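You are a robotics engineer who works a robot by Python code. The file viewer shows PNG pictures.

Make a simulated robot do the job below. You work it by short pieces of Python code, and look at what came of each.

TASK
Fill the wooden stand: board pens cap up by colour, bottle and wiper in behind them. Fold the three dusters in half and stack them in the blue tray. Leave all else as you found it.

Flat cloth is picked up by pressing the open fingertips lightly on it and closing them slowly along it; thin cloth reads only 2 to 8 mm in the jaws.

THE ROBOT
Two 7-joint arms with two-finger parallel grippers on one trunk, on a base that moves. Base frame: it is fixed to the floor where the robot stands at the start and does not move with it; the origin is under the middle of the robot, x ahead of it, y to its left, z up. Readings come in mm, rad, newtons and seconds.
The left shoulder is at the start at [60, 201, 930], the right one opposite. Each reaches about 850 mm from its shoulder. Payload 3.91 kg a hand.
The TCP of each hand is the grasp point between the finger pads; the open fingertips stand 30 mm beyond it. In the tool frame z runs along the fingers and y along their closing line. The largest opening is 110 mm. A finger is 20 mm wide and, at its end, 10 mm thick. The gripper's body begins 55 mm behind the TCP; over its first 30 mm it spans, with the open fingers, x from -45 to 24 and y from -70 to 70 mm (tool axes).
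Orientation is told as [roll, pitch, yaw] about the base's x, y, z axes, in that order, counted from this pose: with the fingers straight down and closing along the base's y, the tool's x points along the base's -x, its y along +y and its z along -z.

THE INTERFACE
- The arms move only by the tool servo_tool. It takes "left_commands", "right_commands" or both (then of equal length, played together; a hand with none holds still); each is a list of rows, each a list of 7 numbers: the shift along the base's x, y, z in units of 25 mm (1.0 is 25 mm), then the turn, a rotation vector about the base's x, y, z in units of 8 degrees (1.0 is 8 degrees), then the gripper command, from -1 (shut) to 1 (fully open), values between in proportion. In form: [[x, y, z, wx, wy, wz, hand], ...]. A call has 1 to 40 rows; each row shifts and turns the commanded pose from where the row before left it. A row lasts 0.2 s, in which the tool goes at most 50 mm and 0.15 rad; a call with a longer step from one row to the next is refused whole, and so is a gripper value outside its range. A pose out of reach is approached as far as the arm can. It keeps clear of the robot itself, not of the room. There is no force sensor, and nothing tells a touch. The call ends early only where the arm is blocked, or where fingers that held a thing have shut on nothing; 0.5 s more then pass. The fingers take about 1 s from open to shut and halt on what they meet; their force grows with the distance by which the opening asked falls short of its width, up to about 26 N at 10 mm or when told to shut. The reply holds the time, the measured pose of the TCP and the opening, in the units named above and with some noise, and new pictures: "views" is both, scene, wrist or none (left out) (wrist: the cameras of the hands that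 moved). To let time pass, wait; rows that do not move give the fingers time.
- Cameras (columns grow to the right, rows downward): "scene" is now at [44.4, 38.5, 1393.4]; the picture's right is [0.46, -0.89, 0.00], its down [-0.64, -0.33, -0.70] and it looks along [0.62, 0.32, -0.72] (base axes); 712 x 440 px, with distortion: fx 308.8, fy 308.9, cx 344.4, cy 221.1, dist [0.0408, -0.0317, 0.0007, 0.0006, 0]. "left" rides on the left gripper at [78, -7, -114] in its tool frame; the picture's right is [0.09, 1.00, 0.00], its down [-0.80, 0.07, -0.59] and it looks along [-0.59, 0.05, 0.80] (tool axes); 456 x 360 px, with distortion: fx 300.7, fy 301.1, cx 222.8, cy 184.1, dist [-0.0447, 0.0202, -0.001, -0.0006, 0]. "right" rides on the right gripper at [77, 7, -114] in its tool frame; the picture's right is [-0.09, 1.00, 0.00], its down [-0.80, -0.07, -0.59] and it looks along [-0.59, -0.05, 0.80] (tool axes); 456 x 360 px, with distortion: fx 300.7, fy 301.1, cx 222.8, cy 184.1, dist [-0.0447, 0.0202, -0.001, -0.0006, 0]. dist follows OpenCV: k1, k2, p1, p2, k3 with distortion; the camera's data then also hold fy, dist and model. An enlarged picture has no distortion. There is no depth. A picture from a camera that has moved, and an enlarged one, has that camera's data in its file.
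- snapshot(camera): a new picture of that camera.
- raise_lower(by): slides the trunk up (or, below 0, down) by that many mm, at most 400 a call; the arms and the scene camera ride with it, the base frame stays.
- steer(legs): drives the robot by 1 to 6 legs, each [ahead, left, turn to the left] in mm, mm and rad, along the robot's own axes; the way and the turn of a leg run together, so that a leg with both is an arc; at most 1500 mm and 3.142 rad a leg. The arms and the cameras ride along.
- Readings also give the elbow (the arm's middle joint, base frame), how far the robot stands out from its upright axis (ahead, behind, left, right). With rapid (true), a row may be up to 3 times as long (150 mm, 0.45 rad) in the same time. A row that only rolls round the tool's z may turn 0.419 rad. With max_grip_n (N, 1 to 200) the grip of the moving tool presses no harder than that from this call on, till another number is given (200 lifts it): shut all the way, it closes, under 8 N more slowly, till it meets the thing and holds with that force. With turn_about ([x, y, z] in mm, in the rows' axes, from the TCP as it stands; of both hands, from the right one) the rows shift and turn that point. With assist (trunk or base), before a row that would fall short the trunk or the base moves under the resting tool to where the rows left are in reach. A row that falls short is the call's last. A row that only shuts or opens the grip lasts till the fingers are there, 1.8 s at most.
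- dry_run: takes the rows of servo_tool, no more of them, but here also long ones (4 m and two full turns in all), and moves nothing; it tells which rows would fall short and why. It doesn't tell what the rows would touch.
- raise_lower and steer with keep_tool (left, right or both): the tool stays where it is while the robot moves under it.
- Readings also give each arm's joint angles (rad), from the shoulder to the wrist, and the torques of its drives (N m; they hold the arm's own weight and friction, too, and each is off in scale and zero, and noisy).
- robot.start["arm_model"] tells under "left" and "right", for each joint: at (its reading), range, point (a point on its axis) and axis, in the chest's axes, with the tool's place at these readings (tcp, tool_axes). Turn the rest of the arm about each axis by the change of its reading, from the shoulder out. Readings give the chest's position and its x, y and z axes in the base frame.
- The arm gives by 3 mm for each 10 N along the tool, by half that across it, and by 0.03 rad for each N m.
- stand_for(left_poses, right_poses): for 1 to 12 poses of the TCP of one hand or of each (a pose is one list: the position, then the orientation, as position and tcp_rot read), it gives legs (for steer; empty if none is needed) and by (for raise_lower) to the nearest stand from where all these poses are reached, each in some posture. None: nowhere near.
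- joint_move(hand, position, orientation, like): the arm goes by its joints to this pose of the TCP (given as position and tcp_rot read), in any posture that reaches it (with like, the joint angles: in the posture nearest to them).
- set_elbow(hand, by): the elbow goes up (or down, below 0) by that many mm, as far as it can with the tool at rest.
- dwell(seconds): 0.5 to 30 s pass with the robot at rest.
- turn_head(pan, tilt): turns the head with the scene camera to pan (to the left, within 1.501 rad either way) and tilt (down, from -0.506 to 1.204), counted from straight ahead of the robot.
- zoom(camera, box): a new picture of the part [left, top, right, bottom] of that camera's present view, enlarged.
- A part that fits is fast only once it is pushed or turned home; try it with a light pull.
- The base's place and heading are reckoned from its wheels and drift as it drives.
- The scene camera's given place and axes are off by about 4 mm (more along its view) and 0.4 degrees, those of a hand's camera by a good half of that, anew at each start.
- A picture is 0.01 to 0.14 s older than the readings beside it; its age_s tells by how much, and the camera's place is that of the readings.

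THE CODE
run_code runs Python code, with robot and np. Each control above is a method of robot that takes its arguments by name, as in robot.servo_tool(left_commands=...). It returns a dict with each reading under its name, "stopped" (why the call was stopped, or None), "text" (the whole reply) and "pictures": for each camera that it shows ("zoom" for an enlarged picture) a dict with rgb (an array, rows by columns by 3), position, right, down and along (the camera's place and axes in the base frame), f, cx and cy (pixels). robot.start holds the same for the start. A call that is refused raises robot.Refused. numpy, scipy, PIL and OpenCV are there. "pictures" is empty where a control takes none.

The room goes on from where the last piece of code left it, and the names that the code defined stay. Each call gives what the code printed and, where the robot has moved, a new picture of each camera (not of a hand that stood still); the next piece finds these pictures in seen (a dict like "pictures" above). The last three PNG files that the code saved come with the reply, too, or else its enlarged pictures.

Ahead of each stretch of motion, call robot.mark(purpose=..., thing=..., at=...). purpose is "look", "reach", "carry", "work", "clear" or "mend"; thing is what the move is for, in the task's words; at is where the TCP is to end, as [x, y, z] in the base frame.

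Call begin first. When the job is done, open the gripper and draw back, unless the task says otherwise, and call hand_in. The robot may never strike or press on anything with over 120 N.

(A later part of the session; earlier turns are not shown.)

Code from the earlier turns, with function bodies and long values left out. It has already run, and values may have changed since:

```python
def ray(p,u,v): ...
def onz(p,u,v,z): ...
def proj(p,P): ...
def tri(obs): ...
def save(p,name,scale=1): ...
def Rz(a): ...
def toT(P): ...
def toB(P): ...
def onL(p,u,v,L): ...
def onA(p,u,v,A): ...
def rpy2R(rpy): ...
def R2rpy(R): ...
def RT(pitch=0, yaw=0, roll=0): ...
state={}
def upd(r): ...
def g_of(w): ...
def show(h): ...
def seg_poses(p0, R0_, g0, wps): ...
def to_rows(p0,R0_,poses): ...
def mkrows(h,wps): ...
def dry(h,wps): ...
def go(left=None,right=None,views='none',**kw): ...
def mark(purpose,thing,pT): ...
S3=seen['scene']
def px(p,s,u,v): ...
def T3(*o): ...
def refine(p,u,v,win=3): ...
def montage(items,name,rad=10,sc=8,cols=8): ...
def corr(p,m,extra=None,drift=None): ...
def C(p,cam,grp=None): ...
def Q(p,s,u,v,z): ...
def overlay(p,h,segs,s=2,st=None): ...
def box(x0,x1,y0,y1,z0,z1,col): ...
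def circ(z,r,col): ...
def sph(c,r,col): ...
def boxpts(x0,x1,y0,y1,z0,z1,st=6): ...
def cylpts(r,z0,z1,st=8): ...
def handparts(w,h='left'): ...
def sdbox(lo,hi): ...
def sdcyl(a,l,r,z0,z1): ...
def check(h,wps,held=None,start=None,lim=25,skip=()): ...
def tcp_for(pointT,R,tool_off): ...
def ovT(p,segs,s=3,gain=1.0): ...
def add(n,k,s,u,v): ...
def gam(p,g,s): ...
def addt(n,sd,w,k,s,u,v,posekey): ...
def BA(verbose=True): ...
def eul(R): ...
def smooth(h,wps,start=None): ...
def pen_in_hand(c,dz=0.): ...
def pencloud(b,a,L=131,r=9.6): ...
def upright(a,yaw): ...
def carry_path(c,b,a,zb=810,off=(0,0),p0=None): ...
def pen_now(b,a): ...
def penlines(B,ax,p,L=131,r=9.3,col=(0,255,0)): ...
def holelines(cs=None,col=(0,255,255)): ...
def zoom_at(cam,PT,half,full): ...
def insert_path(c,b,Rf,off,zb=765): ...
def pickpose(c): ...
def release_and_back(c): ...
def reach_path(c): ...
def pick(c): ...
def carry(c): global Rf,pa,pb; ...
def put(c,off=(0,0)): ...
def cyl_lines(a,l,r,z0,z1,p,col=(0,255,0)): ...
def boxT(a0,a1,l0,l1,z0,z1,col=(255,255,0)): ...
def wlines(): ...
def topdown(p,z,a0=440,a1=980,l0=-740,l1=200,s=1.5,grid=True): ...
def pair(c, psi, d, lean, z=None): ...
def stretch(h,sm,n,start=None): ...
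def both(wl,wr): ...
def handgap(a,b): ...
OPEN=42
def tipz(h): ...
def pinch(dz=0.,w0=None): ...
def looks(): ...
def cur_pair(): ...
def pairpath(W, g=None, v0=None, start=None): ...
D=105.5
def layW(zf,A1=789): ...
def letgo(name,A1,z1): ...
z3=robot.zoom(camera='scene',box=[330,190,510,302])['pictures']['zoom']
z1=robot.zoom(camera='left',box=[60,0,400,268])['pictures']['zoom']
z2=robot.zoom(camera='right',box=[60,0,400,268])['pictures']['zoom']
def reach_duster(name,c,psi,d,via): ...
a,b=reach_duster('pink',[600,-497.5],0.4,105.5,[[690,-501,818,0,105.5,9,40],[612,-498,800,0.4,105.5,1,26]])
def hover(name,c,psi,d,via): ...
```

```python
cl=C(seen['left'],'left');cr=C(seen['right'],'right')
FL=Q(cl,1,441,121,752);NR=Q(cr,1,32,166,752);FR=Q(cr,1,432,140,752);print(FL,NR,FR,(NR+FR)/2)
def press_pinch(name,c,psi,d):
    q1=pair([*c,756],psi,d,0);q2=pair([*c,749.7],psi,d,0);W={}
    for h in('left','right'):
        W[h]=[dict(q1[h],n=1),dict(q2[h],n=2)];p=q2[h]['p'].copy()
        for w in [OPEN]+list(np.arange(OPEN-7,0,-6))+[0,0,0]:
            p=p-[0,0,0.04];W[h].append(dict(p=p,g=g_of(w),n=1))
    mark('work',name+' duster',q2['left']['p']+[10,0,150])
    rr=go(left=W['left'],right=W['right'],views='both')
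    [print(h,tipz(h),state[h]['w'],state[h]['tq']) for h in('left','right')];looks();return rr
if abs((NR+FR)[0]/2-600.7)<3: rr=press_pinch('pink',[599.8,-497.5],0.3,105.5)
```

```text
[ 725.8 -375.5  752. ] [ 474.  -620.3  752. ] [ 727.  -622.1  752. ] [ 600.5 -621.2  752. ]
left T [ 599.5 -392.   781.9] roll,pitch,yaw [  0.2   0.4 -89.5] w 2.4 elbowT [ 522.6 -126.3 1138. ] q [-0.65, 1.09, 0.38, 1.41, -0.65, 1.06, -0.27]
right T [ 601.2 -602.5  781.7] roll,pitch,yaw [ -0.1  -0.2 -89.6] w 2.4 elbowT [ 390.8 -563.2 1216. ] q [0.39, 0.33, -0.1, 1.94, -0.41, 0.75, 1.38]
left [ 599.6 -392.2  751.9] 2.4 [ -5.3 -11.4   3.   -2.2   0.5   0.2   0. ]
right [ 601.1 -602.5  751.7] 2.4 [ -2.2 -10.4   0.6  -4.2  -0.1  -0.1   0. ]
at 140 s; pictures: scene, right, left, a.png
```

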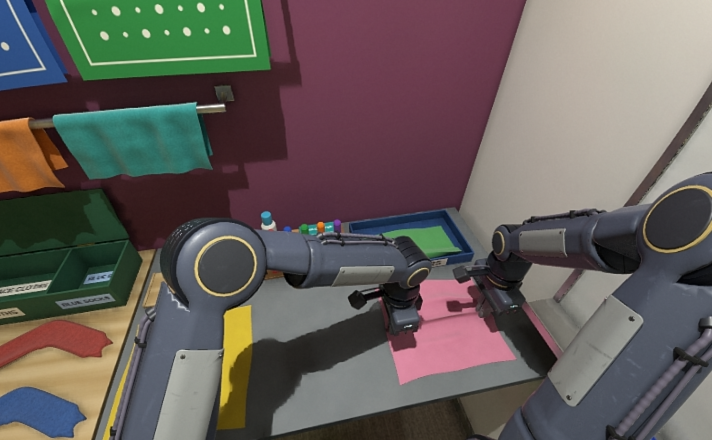

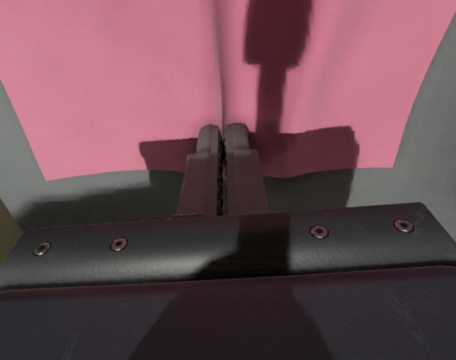

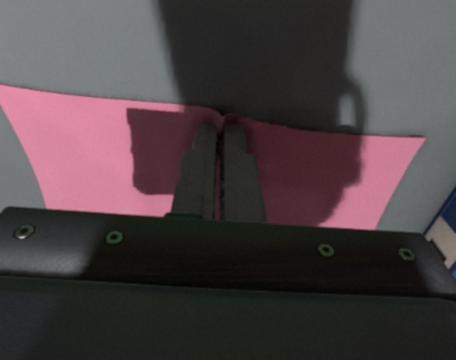

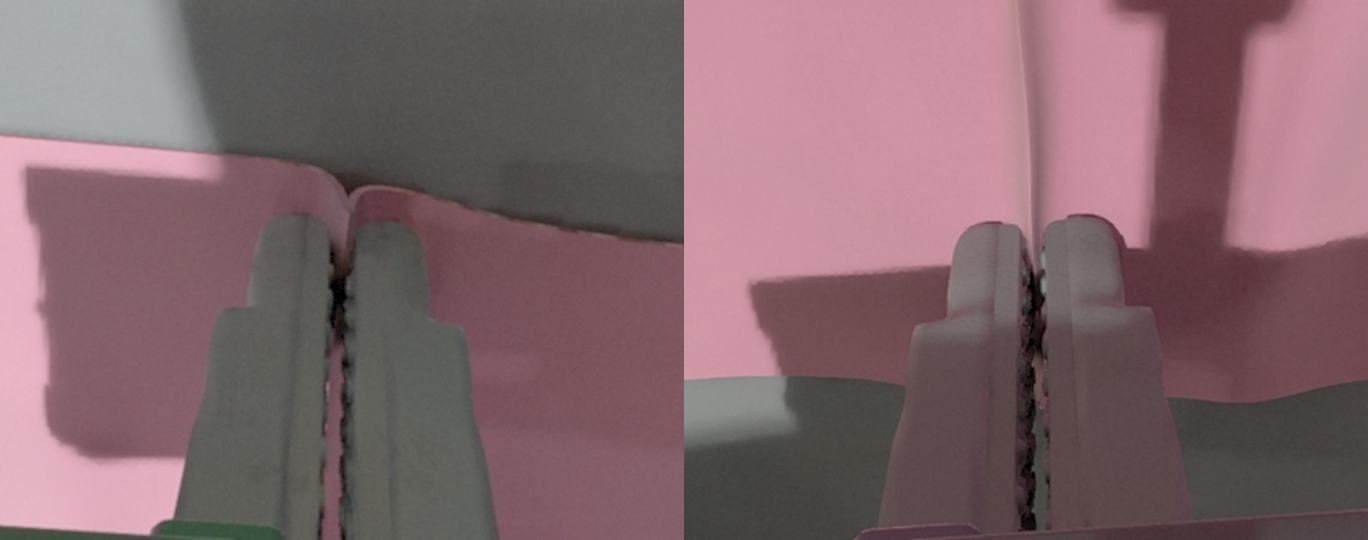

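```python
cl=C(seen['left'],'left');cr=C(seen['right'],'right')
print(Q(cl,1,425,137,752),Q(cr,1,45,181,752),Q(cr,1,394,167,752))
def lift(dl=0):
    cp=cur_pair();print(np.array(cp))
    a,b=pairpath([[cp[0],cp[1],778,cp[3],cp[4]+.2,0,18],[cp[0]+4,cp[1],853,0,D,0,28],[cp[0]+25,cp[1]+dl,912,0,D,6,28]])
    rr=go(left=a,right=b,views='both')
    z1=robot.zoom(camera='left',box=[120,0,320,158])['pictures']['zoom'];z2=robot.zoom(camera='right',box=[120,0,320,158])['pictures']['zoom']
    save(np.hstack([gam(z1,1.8,1.5),gam(z2,1.6,1.5)]),'a.png')
    z3=zoom_at('scene',[cp[0]+25,cp[1]+dl,850],100,S3);save(gam(z3,1.3,2),'b.png');return z3
z3=lift(-3)
```

```text
[ 709.7 -380.3  752. ] [ 490.9 -621.   752. ] [ 699.2 -627.4  752. ]
[ 600.3 -497.3  751.8    0.4  105.1    0.2]
left T [ 621.1 -394.9  940.3] roll,pitch,yaw [  5.8  -0.  -90.1] w 2.4 elbowT [ 481.8 -107.2 1185. ] q [-0.73, 0.92, 0.41, 1.18, -0.6, 1.4, -0.37]
right T [ 621.9 -605.6  941.3] roll,pitch,yaw [  6.  -0. -90.] w 2.4 elbowT [ 310.5 -537.4 1245. ] q [0.29, 0.07, -0.04, 1.72, -0.32, 1.15, 1.33]
at 144 s; pictures: scene, right, left, a.png, b.png
```

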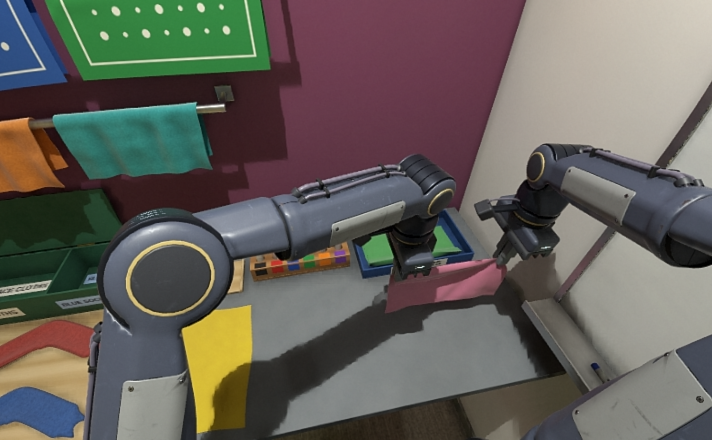

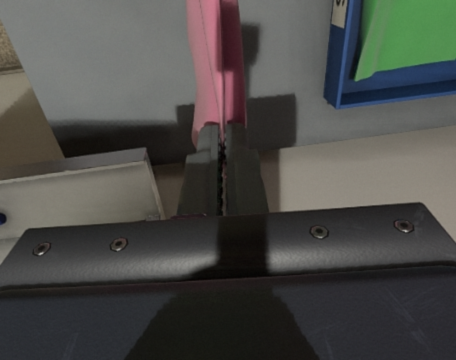

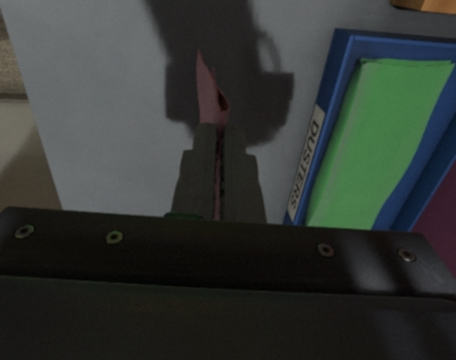

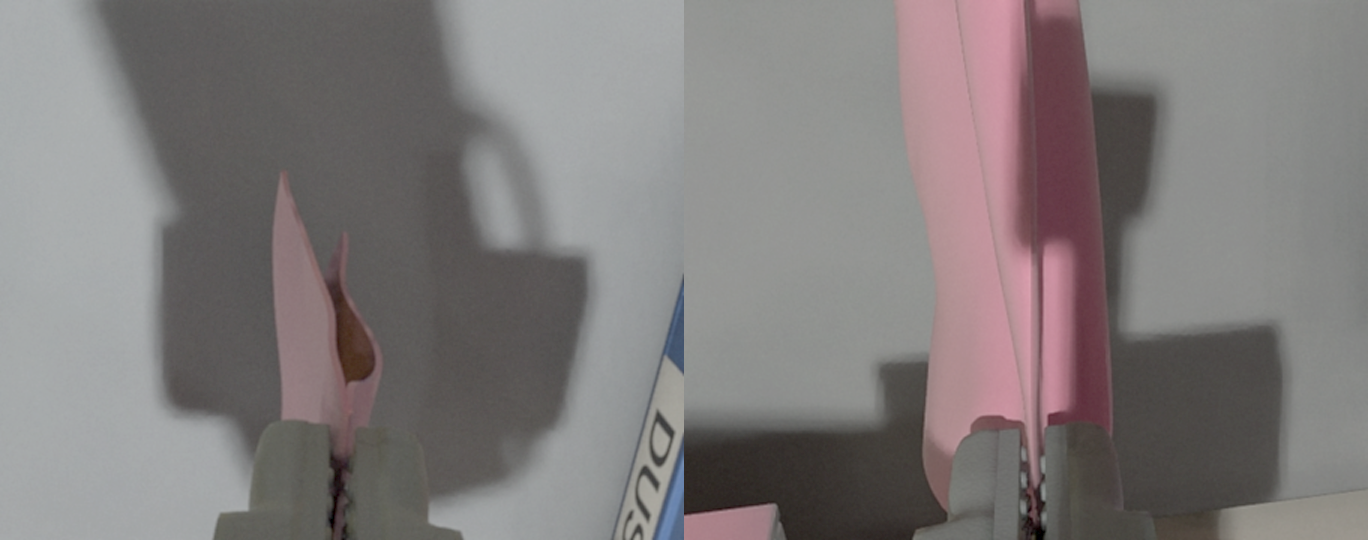

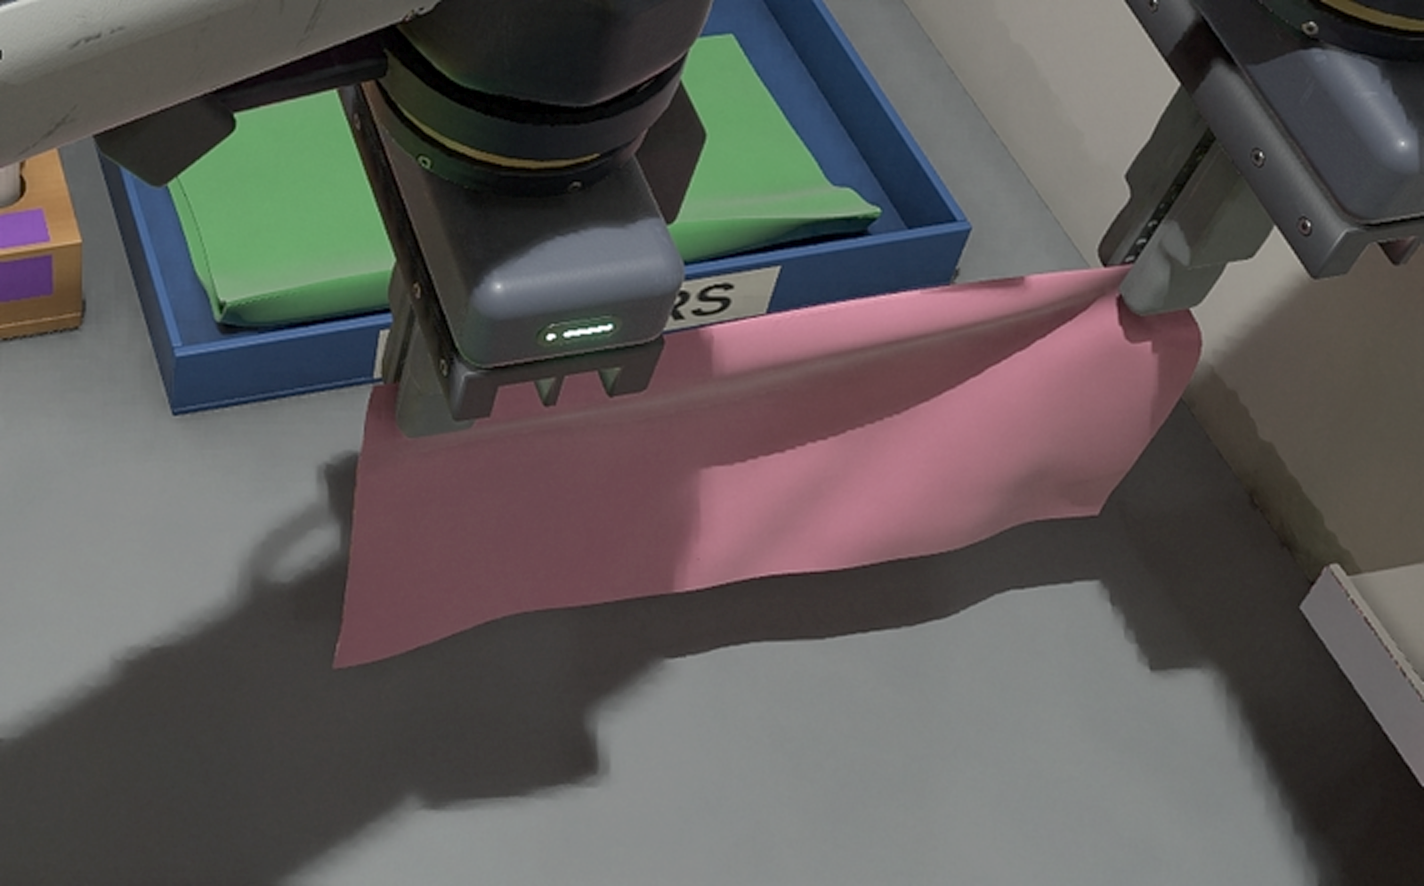

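```python
c3=C(z3,'scene','S3');cl=C(seen['left'],'left');cr=C(seen['right'],'right')
print('fold L',T3(px(c3,2,218,302),(cl,360,60)),'fold R',T3(px(c3,2,880,210),(cr,355,79)),'edge',Q(cl,1,455,62,758),Q(c3,2,733,34,758))
print('pink corner',T3(px(c3,2,333,667),(cl,197,48)))
def carry_lay(name,A0,zf,via):
    W=via+[[A0-100,-504,zf+162,0,D,28,38],[A0,-504,zf+126,0,D,35,18]]
    a,b=pairpath(W,v0=30)
    L=[[A0-14,-504,zf+112,0,D,34,16],[A0-52,-504,zf+62,0,D,30,20],[A0-84,-504,zf+24,0,D,26,15],[A0-94,-504,zf+13,0,D,25,8]]
    a2,b2=pairpath(L,start=W[-1][:6])
    check('left',a+a2,held=np.zeros((1,3)),lim=15);check('right',b+b2,held=np.zeros((1,3)),lim=15)
    print(robot.dry_run(left_commands=mkrows('left',a+a2),right_commands=mkrows('right',b+b2))['text'])
    return a,b,L
a,b,L=carry_lay('pink',890,758,[[700,-503,922,0,D,16,40]])
```

```text
fold L (array([ 752.7, -373.2,  801.9]), [1.3, 1.3]) fold R (array([ 768. , -629.2,  775.7]), [0.2, 0.2]) edge [ 884.2 -378.7  758. ] [ 884.2 -625.1  758. ]
pink corner (array([ 615.8, -375.3,  793. ]), [1.3, 1.3])
19 rows; {'tips/trayfloor': (11.8, 19), 'tips/table': (13.8, 19)}
19 rows; {'tips/trayfloor': (11.8, 19), 'tips/table': (13.8, 19)}
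every row is in reach
at 144 s; pictures: scene
```

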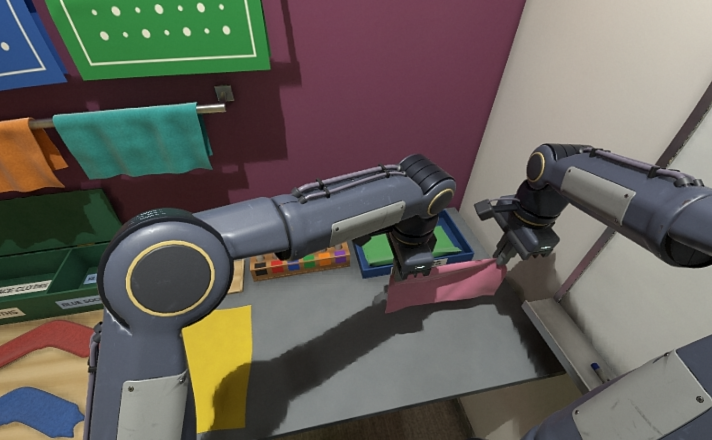

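```python
a,b,L=carry_lay('pink',886,758,[[700,-503,922,0,D,16,40]])
mark('carry','pink duster',pair(L[-1][:3],0,D,25)['left']['p'])
rr=go(left=a,right=b,views='both')
z3=robot.zoom(camera='scene',box=[330,170,510,300])['pictures']['zoom'];save(gam(z3,1.3,2),'b.png')
z1=robot.zoom(camera='left',box=[60,0,300,190])['pictures']['zoom'];z2=robot.zoom(camera='right',box=[60,0,300,190])['pictures']['zoom']
save(np.hstack([gam(z1,1.6,1.5),gam(z2,1.6,1.5)]),'a.png')
```

```text
19 rows; {'tips/trayfloor': (11.8, 19), 'tips/table': (13.8, 19), 'fingers/trayF': (14.5, 19)}
19 rows; {'tips/trayfloor': (11.8, 19), 'tips/table': (13.8, 19), 'fingers/trayF': (14.5, 19)}
every row is in reach
left T [ 869.  -398.8  908.6] roll,pitch,yaw [ 34.8  -0.  -90.2] w 2.4 elbowT [ 537.6 -168.3 1086. ] q [-0.67, 1.3, 0.23, 0.57, -0.94, 1.15, -0.64]
right T [ 868.8 -609.6  907.3] roll,pitch,yaw [ 35.1  -0.2 -90. ] w 2.4 elbowT [ 457.6 -563.9 1181. ] q [0.32, 0.56, 0.05, 1.28, -0.23, 0.63, 1.32]
at 148 s; pictures: scene, right, left, b.png, a.png
```

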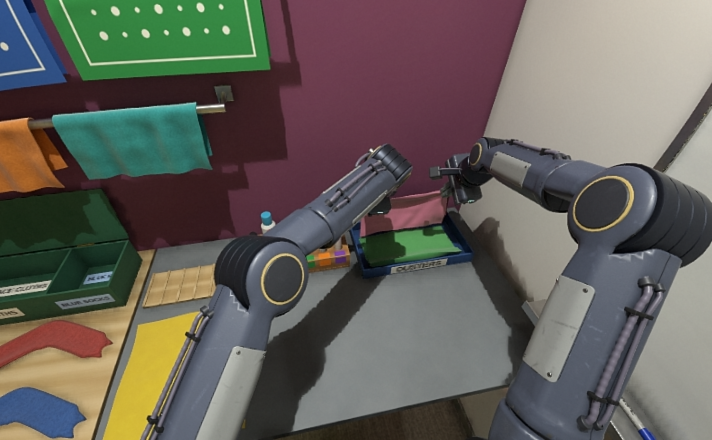

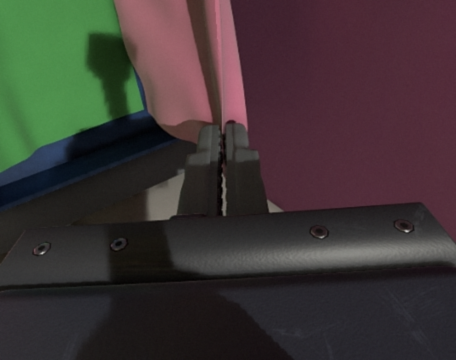

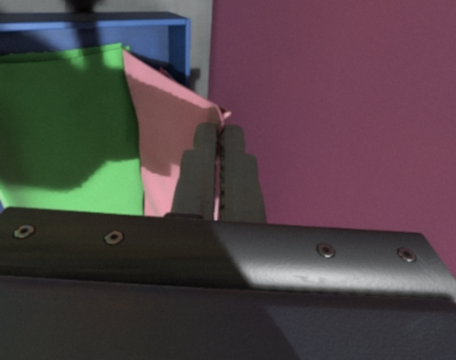

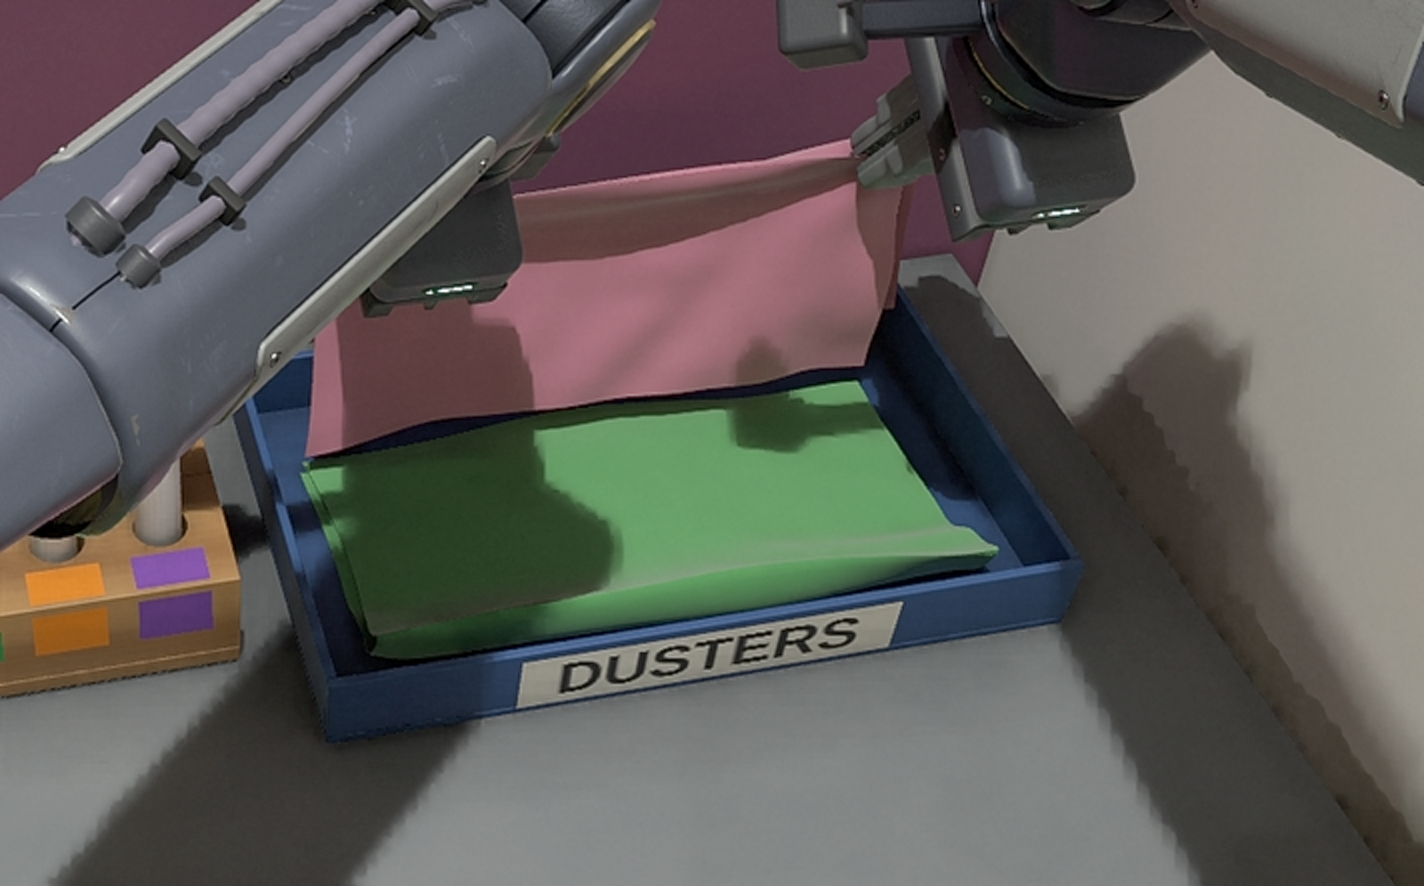

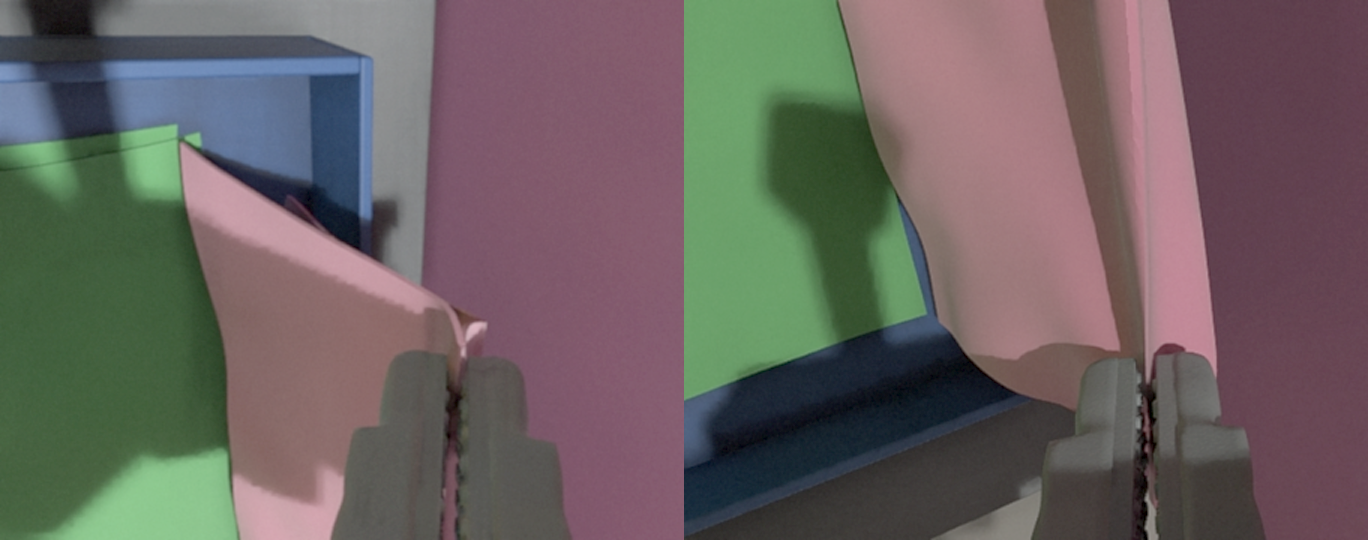

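```python
def lay(L):
    a2,b2=pairpath(L);check('left',a2,held=np.zeros((1,3)),lim=15)
    rr=go(left=a2,right=b2,views='both');print(np.array(cur_pair()),state['left']['tq'],state['right']['tq'])
    z3=robot.zoom(camera='scene',box=[330,190,510,302])['pictures']['zoom'];save(gam(z3,1.3,2),'b.png')
    z1=robot.zoom(camera='left',box=[110,30,450,298])['pictures']['zoom'];z2=robot.zoom(camera='right',box=[110,0,450,268])['pictures']['zoom']
    save(np.hstack([gam(z1,1.6,1.5),gam(z2,1.6,1.5)]),'a.png')
lay([[863,-504,870,0,D,34,16],[829,-504,825,0,D,30,20],[799,-504,785,0,D,27,15],[789,-504,773,0,D,26,8]])
```

```text
10 rows; {'tips/trayfloor': (13.6, 10), 'fingers/trayF': (12.6, 10)}
left T [ 776.1 -398.4  799.4] roll,pitch,yaw [ 26.3  -0.4 -89.9] w 2.4 elbowT [ 531.7 -153.9 1106. ] q [-0.67, 1.22, 0.21, 1.06, -0.97, 0.98, -0.32]
right T [ 776.3 -609.3  800.3] roll,pitch,yaw [ 26.2   0.1 -90.1] w 2.4 elbowT [ 444.7 -571.5 1184. ] q [0.38, 0.52, -0.03, 1.64, -0.25, 0.43, 1.3]
[ 789.5 -503.8  772.9    0.   105.6   26.3] [ -4.8 -14.6   1.9  -5.1  -0.3   0.3   0. ] [ -3.4 -14.4   0.3  -6.3  -0.1  -0.6   0.1]
at 150 s; pictures: scene, right, left, b.png, a.png
```

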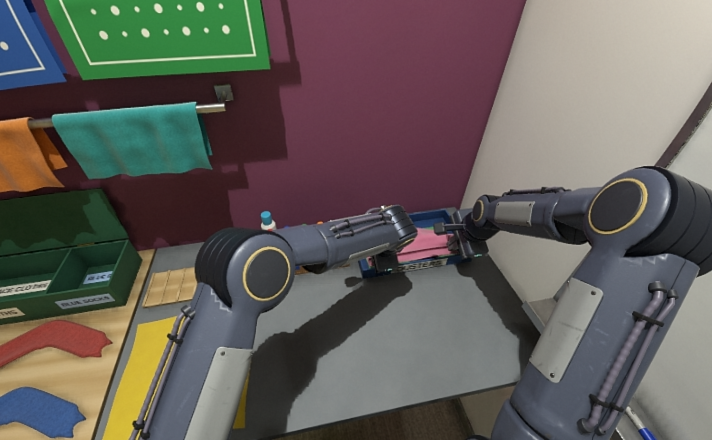

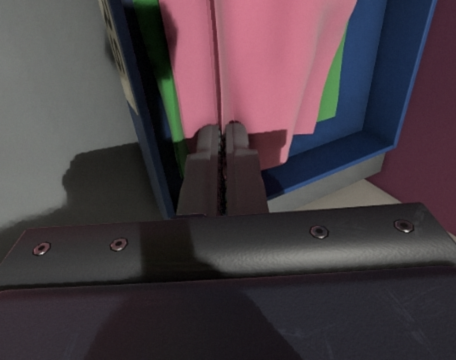

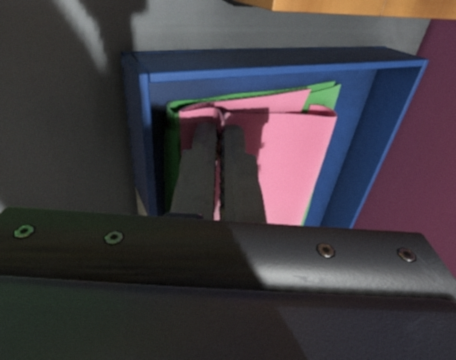

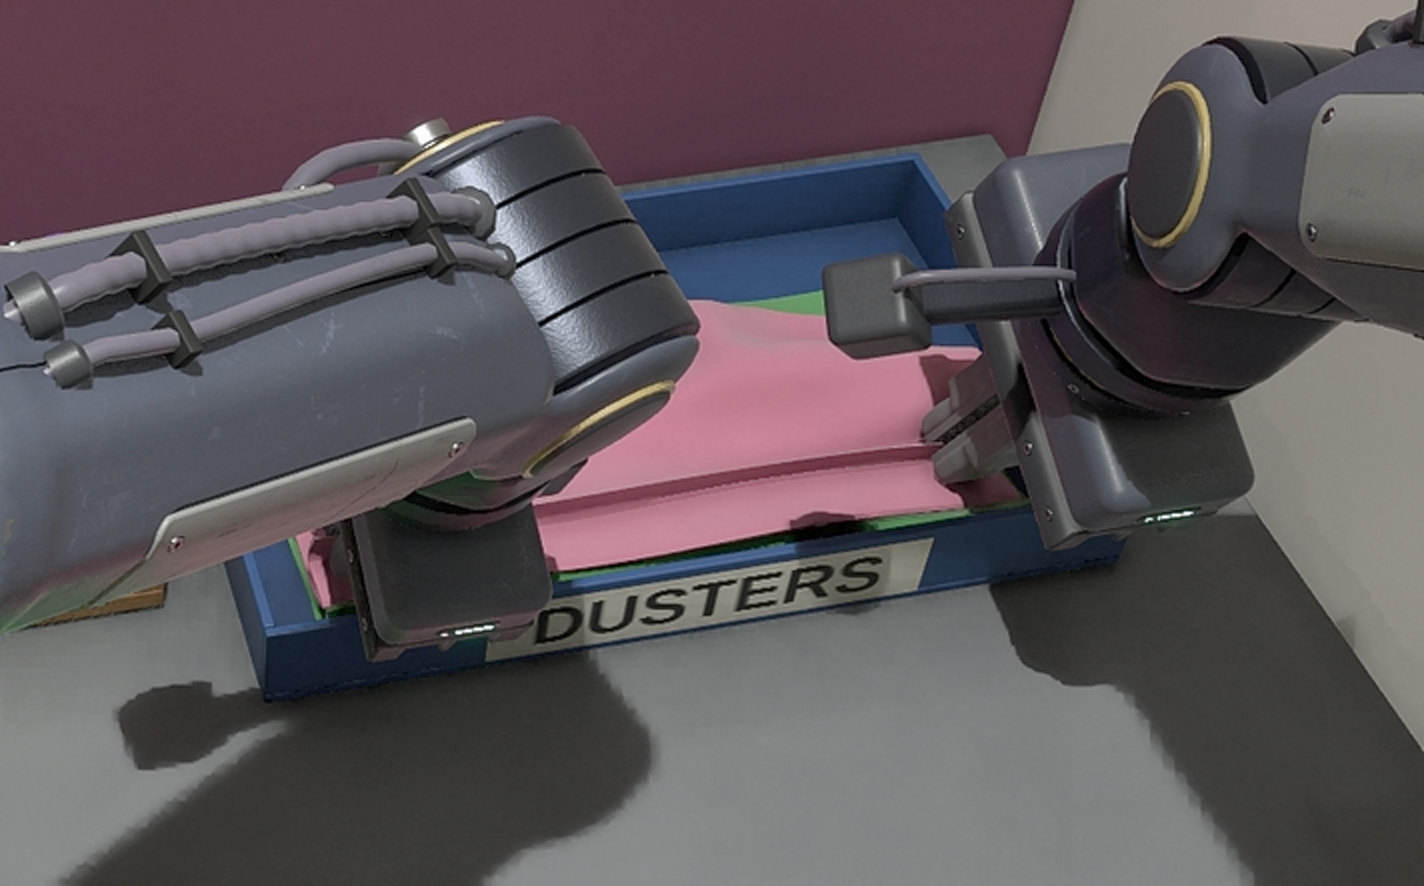

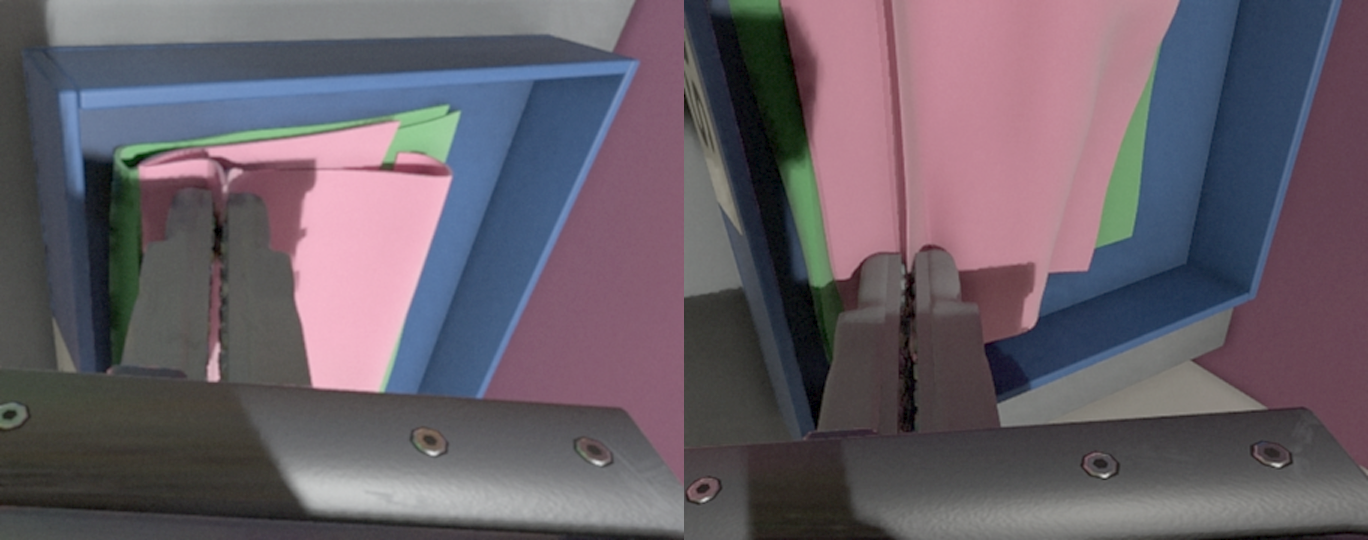

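```python
W=[[808,-504,810,0,D,27,22],[846,-504,868,0,D,31,26],[880,-504,893,0,D,36,22],[905,-504,884,0,D,38,12]]
a,b=pairpath(W);check('left',a,held=np.zeros((1,3)),lim=20)
print(robot.dry_run(left_commands=mkrows('left',a),right_commands=mkrows('right',b))['text'])
mark('mend','pink duster',a[-1]['p'])
rr=go(left=a,right=b,views='both')
def hangpics():
    global z3,z1,z2
    z3=robot.zoom(camera='scene',box=[330,170,510,300])['pictures']['zoom'];save(gam(z3,1.3,2),'b.png')
    z1=robot.zoom(camera='left',box=[60,0,300,190])['pictures']['zoom'];z2=robot.zoom(camera='right',box=[60,0,300,190])['pictures']['zoom']
    save(np.hstack([gam(z1,1.6,1.5),gam(z2,1.6,1.5)]),'a.png')
hangpics()
```

```text
9 rows; {'tips/trayfloor': (19.2, 1), 'fingers/trayF': (18.8, 1)}
every row is in reach
left T [ 887.4 -398.5  908. ] roll,pitch,yaw [ 37.9   0.2 -90. ] w 2.4 elbowT [ 540.1 -172.6 1076. ] q [-0.67, 1.33, 0.21, 0.51, -0.97, 1.11, -0.65]
right T [ 886.8 -609.4  907.3] roll,pitch,yaw [ 37.9  -0.  -89.9] w 2.4 elbowT [ 466.7 -565.5 1174. ] q [0.32, 0.59, 0.06, 1.24, -0.23, 0.58, 1.32]
at 153 s; pictures: scene, right, left, b.png, a.png
```

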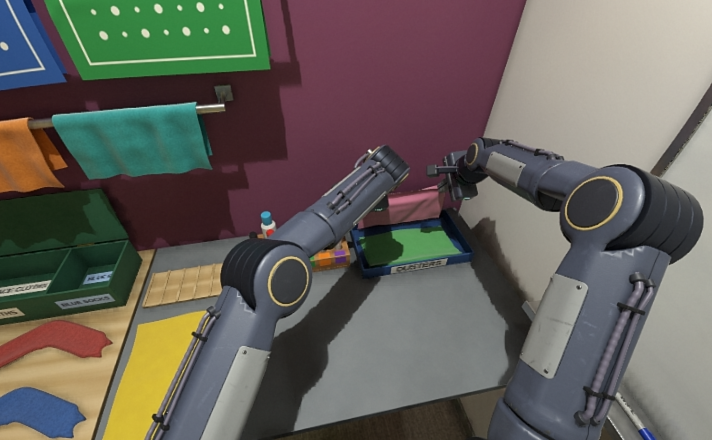

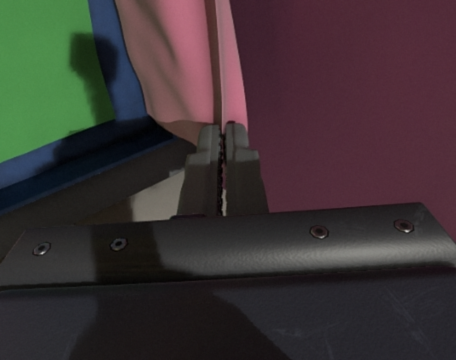

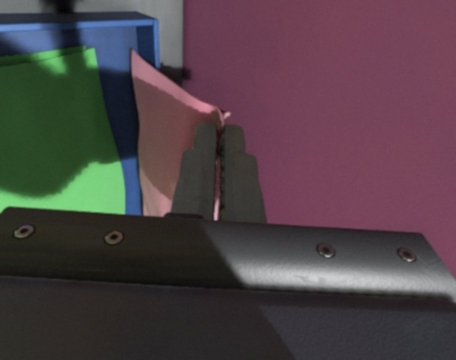

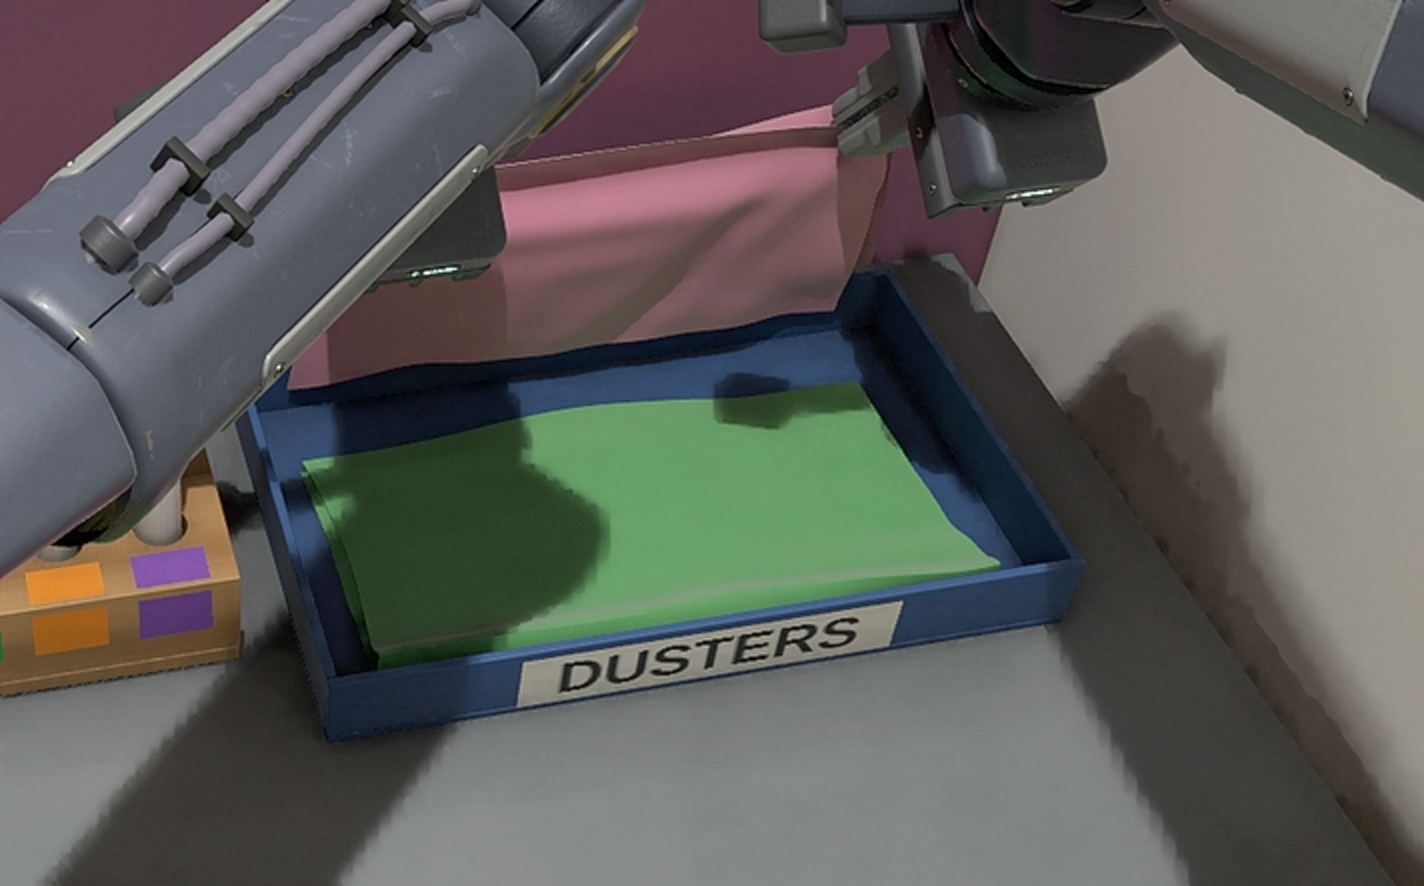

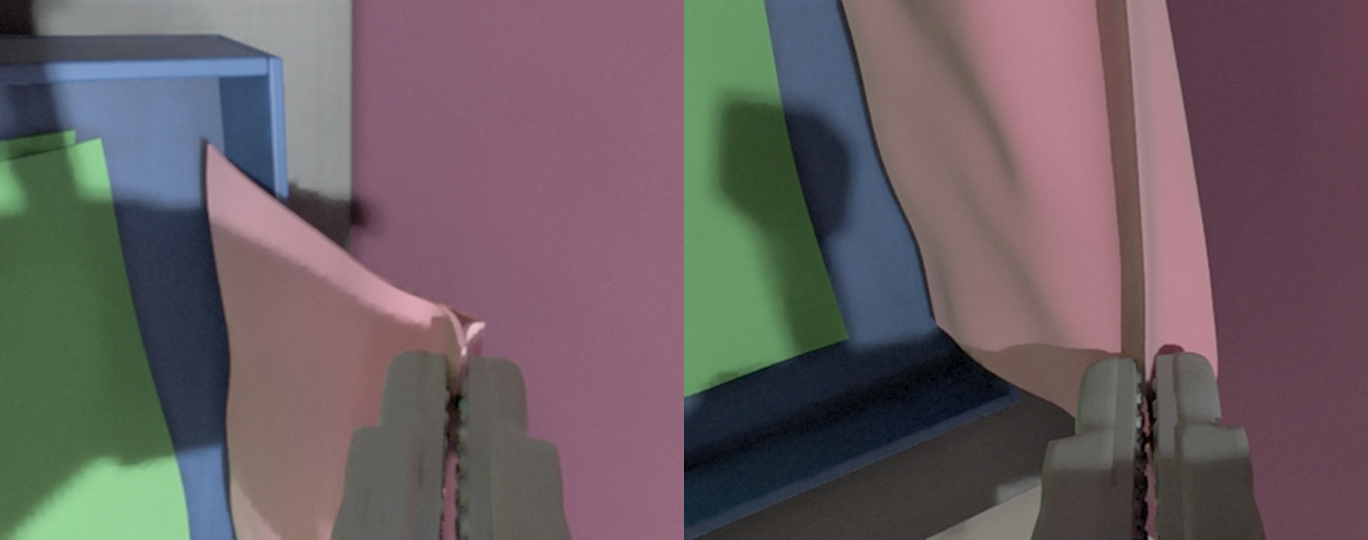

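```python
c3=C(z3,'scene','S3');print(T3(px(c3,2,289,388),px(C(z1,'left'),1.5,207,143)),T3(px(c3,2,836,310),px(C(z2,'right'),1.5,936-684,323)))
mark('mend','pink duster',pair([790,-504,771],0,D,26)['left']['p'])
lay([[905,-504,873,0,D,38,9],[883,-504,862,0,D,36,12],[855,-504,841,0,D,33,16],[820,-504,802,0,D,29,18],[796,-504,777,0,D,26,13],[789,-504,771,0,D,25,8]])
```

```text
(array([ 904. , -376.2,  782.3]), [0.8, 0.8]) (array([ 906.4, -621.5,  780.5]), [1.4, 1.4])
13 rows; {'tips/trayfloor': (11.8, 13), 'fingers/trayF': (11.9, 13), 'tips/table': (13.8, 13)}
left T [ 775.4 -398.5  797.7] roll,pitch,yaw [ 25.1  -0.1 -90.2] w 2.4 elbowT [ 534.7 -151.9 1104. ] q [-0.66, 1.23, 0.23, 1.06, -0.96, 0.98, -0.34]
right T [ 775.1 -609.5  797.9] roll,pitch,yaw [ 25.   -0.  -89.9] w 2.4 elbowT [ 447.8 -571.7 1183. ] q [0.38, 0.53, -0.03, 1.62, -0.26, 0.46, 1.3]
[ 788.  -504.   770.6   -0.1  105.5   25.1] [ -5.7 -14.8   1.6  -5.2  -0.3   0.3   0. ] [ -3.4 -15.1   0.5  -5.8  -0.2  -0.7   0.1]
at 157 s; pictures: scene, right, left, b.png, a.png
```

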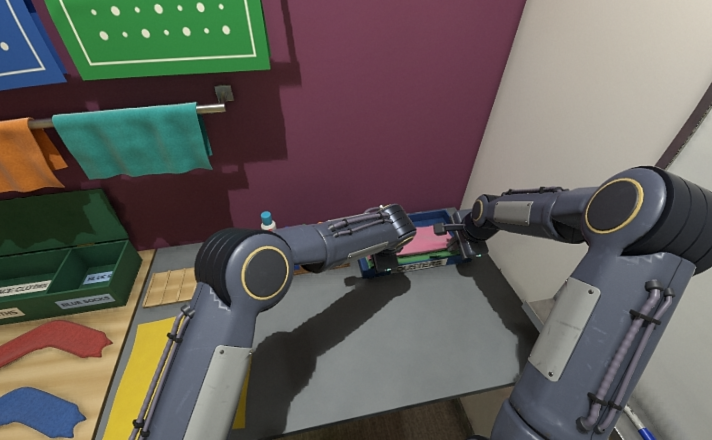

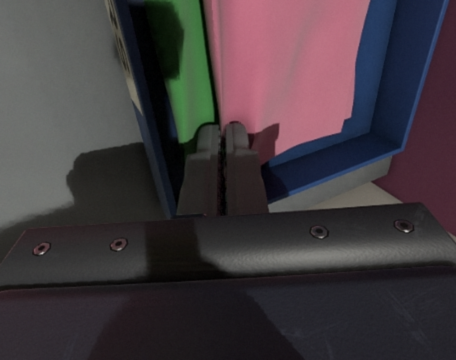

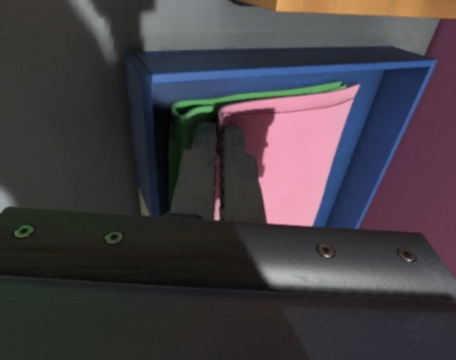

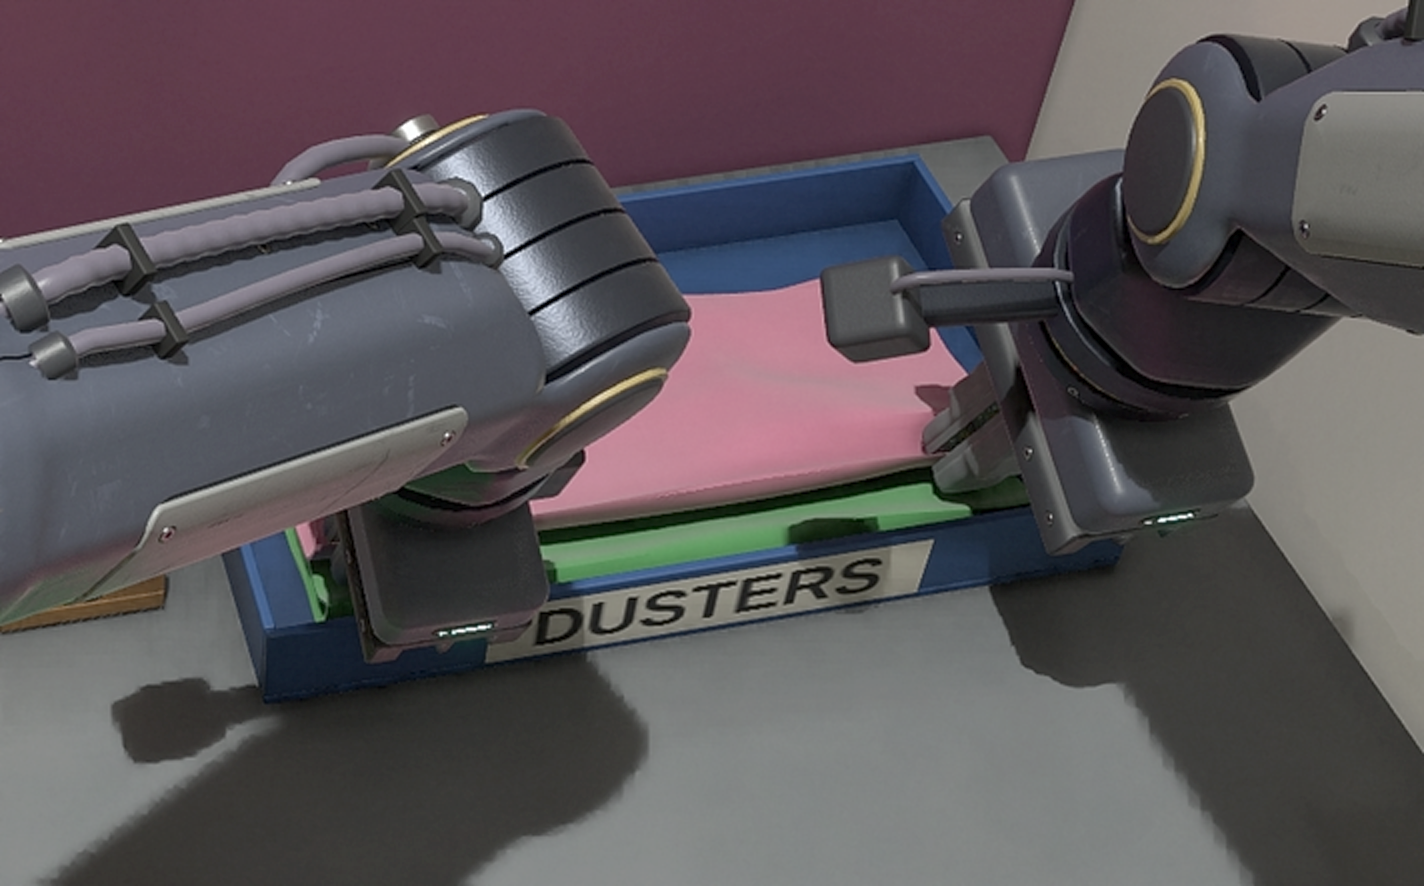

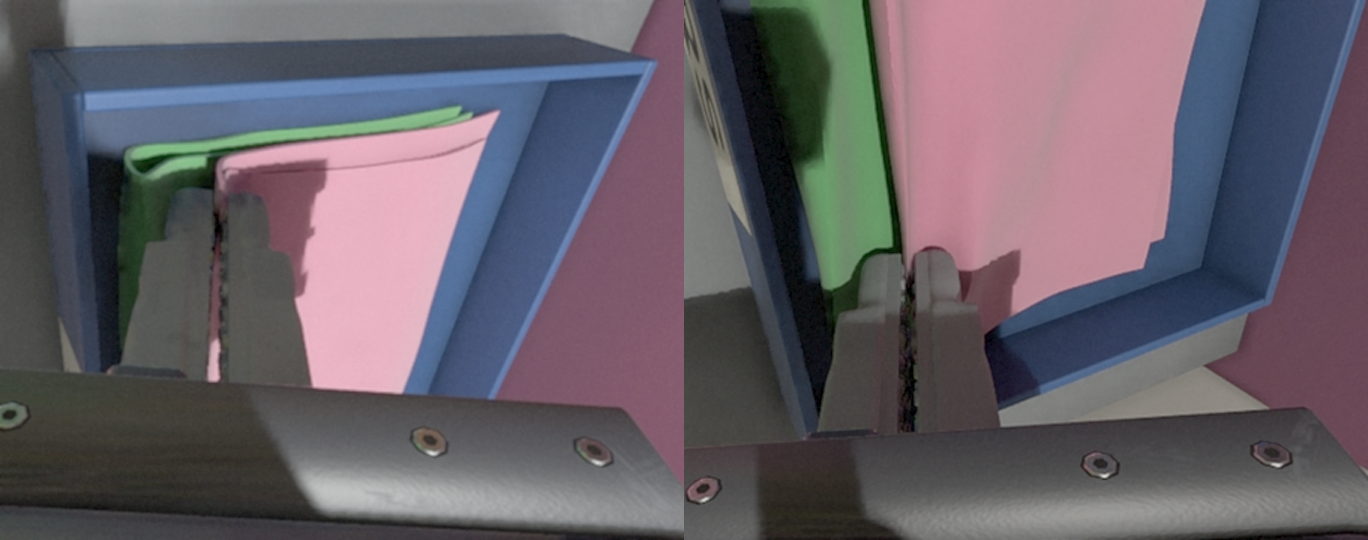

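```python
def letgo(name,A1,z1):
    q1=pair([A1-9,-504,z1+10],0,D,22);q2=pair([A1-22,-504,z1+42],0,D,18)
    W={h:[dict(g=g_of(15),n=1),dict(q1[h],n=2),dict(q2[h],n=2)] for h in('left','right')}
    st=dict(p=state['left']['p'],R=state['left']['R'],g=-1,w=3);check('left',W['left'],start=st,lim=10)
    mark('clear',name+' duster',q2['left']['p'])
    rr=go(left=W['left'],right=W['right'],views='both')
    z3=robot.zoom(camera='scene',box=[330,190,510,302])['pictures']['zoom'];save(gam(z3,1.3,2),'b.png')
    z1=robot.zoom(camera='left',box=[60,0,400,268])['pictures']['zoom'];z2=robot.zoom(camera='right',box=[60,0,400,268])['pictures']['zoom']
    save(np.hstack([gam(z1,1.6,1.5),gam(z2,1.6,1.5)]),'a.png')
letgo('pink',788,770.6)
```

```text
5 rows; {'tips/trayfloor': (8.6, 1), 'fingers/trayF': (4.8, 1), 'tips/trayF': (7.3, 3)}
left T [ 756.9 -398.5  842. ] roll,pitch,yaw [ 18.  -0. -90.] w 15.3 elbowT [ 532. -140. 1117.] q [-0.65, 1.18, 0.31, 0.99, -0.84, 1.16, -0.46]
right T [ 756.9 -610.3  842.1] roll,pitch,yaw [ 17.7  -0.  -90.3] w 15.3 elbowT [ 427.9 -562.4 1199. ] q [0.33, 0.45, -0.03, 1.56, -0.29, 0.73, 1.36]
at 158 s; pictures: scene, right, left, b.png, a.png
```

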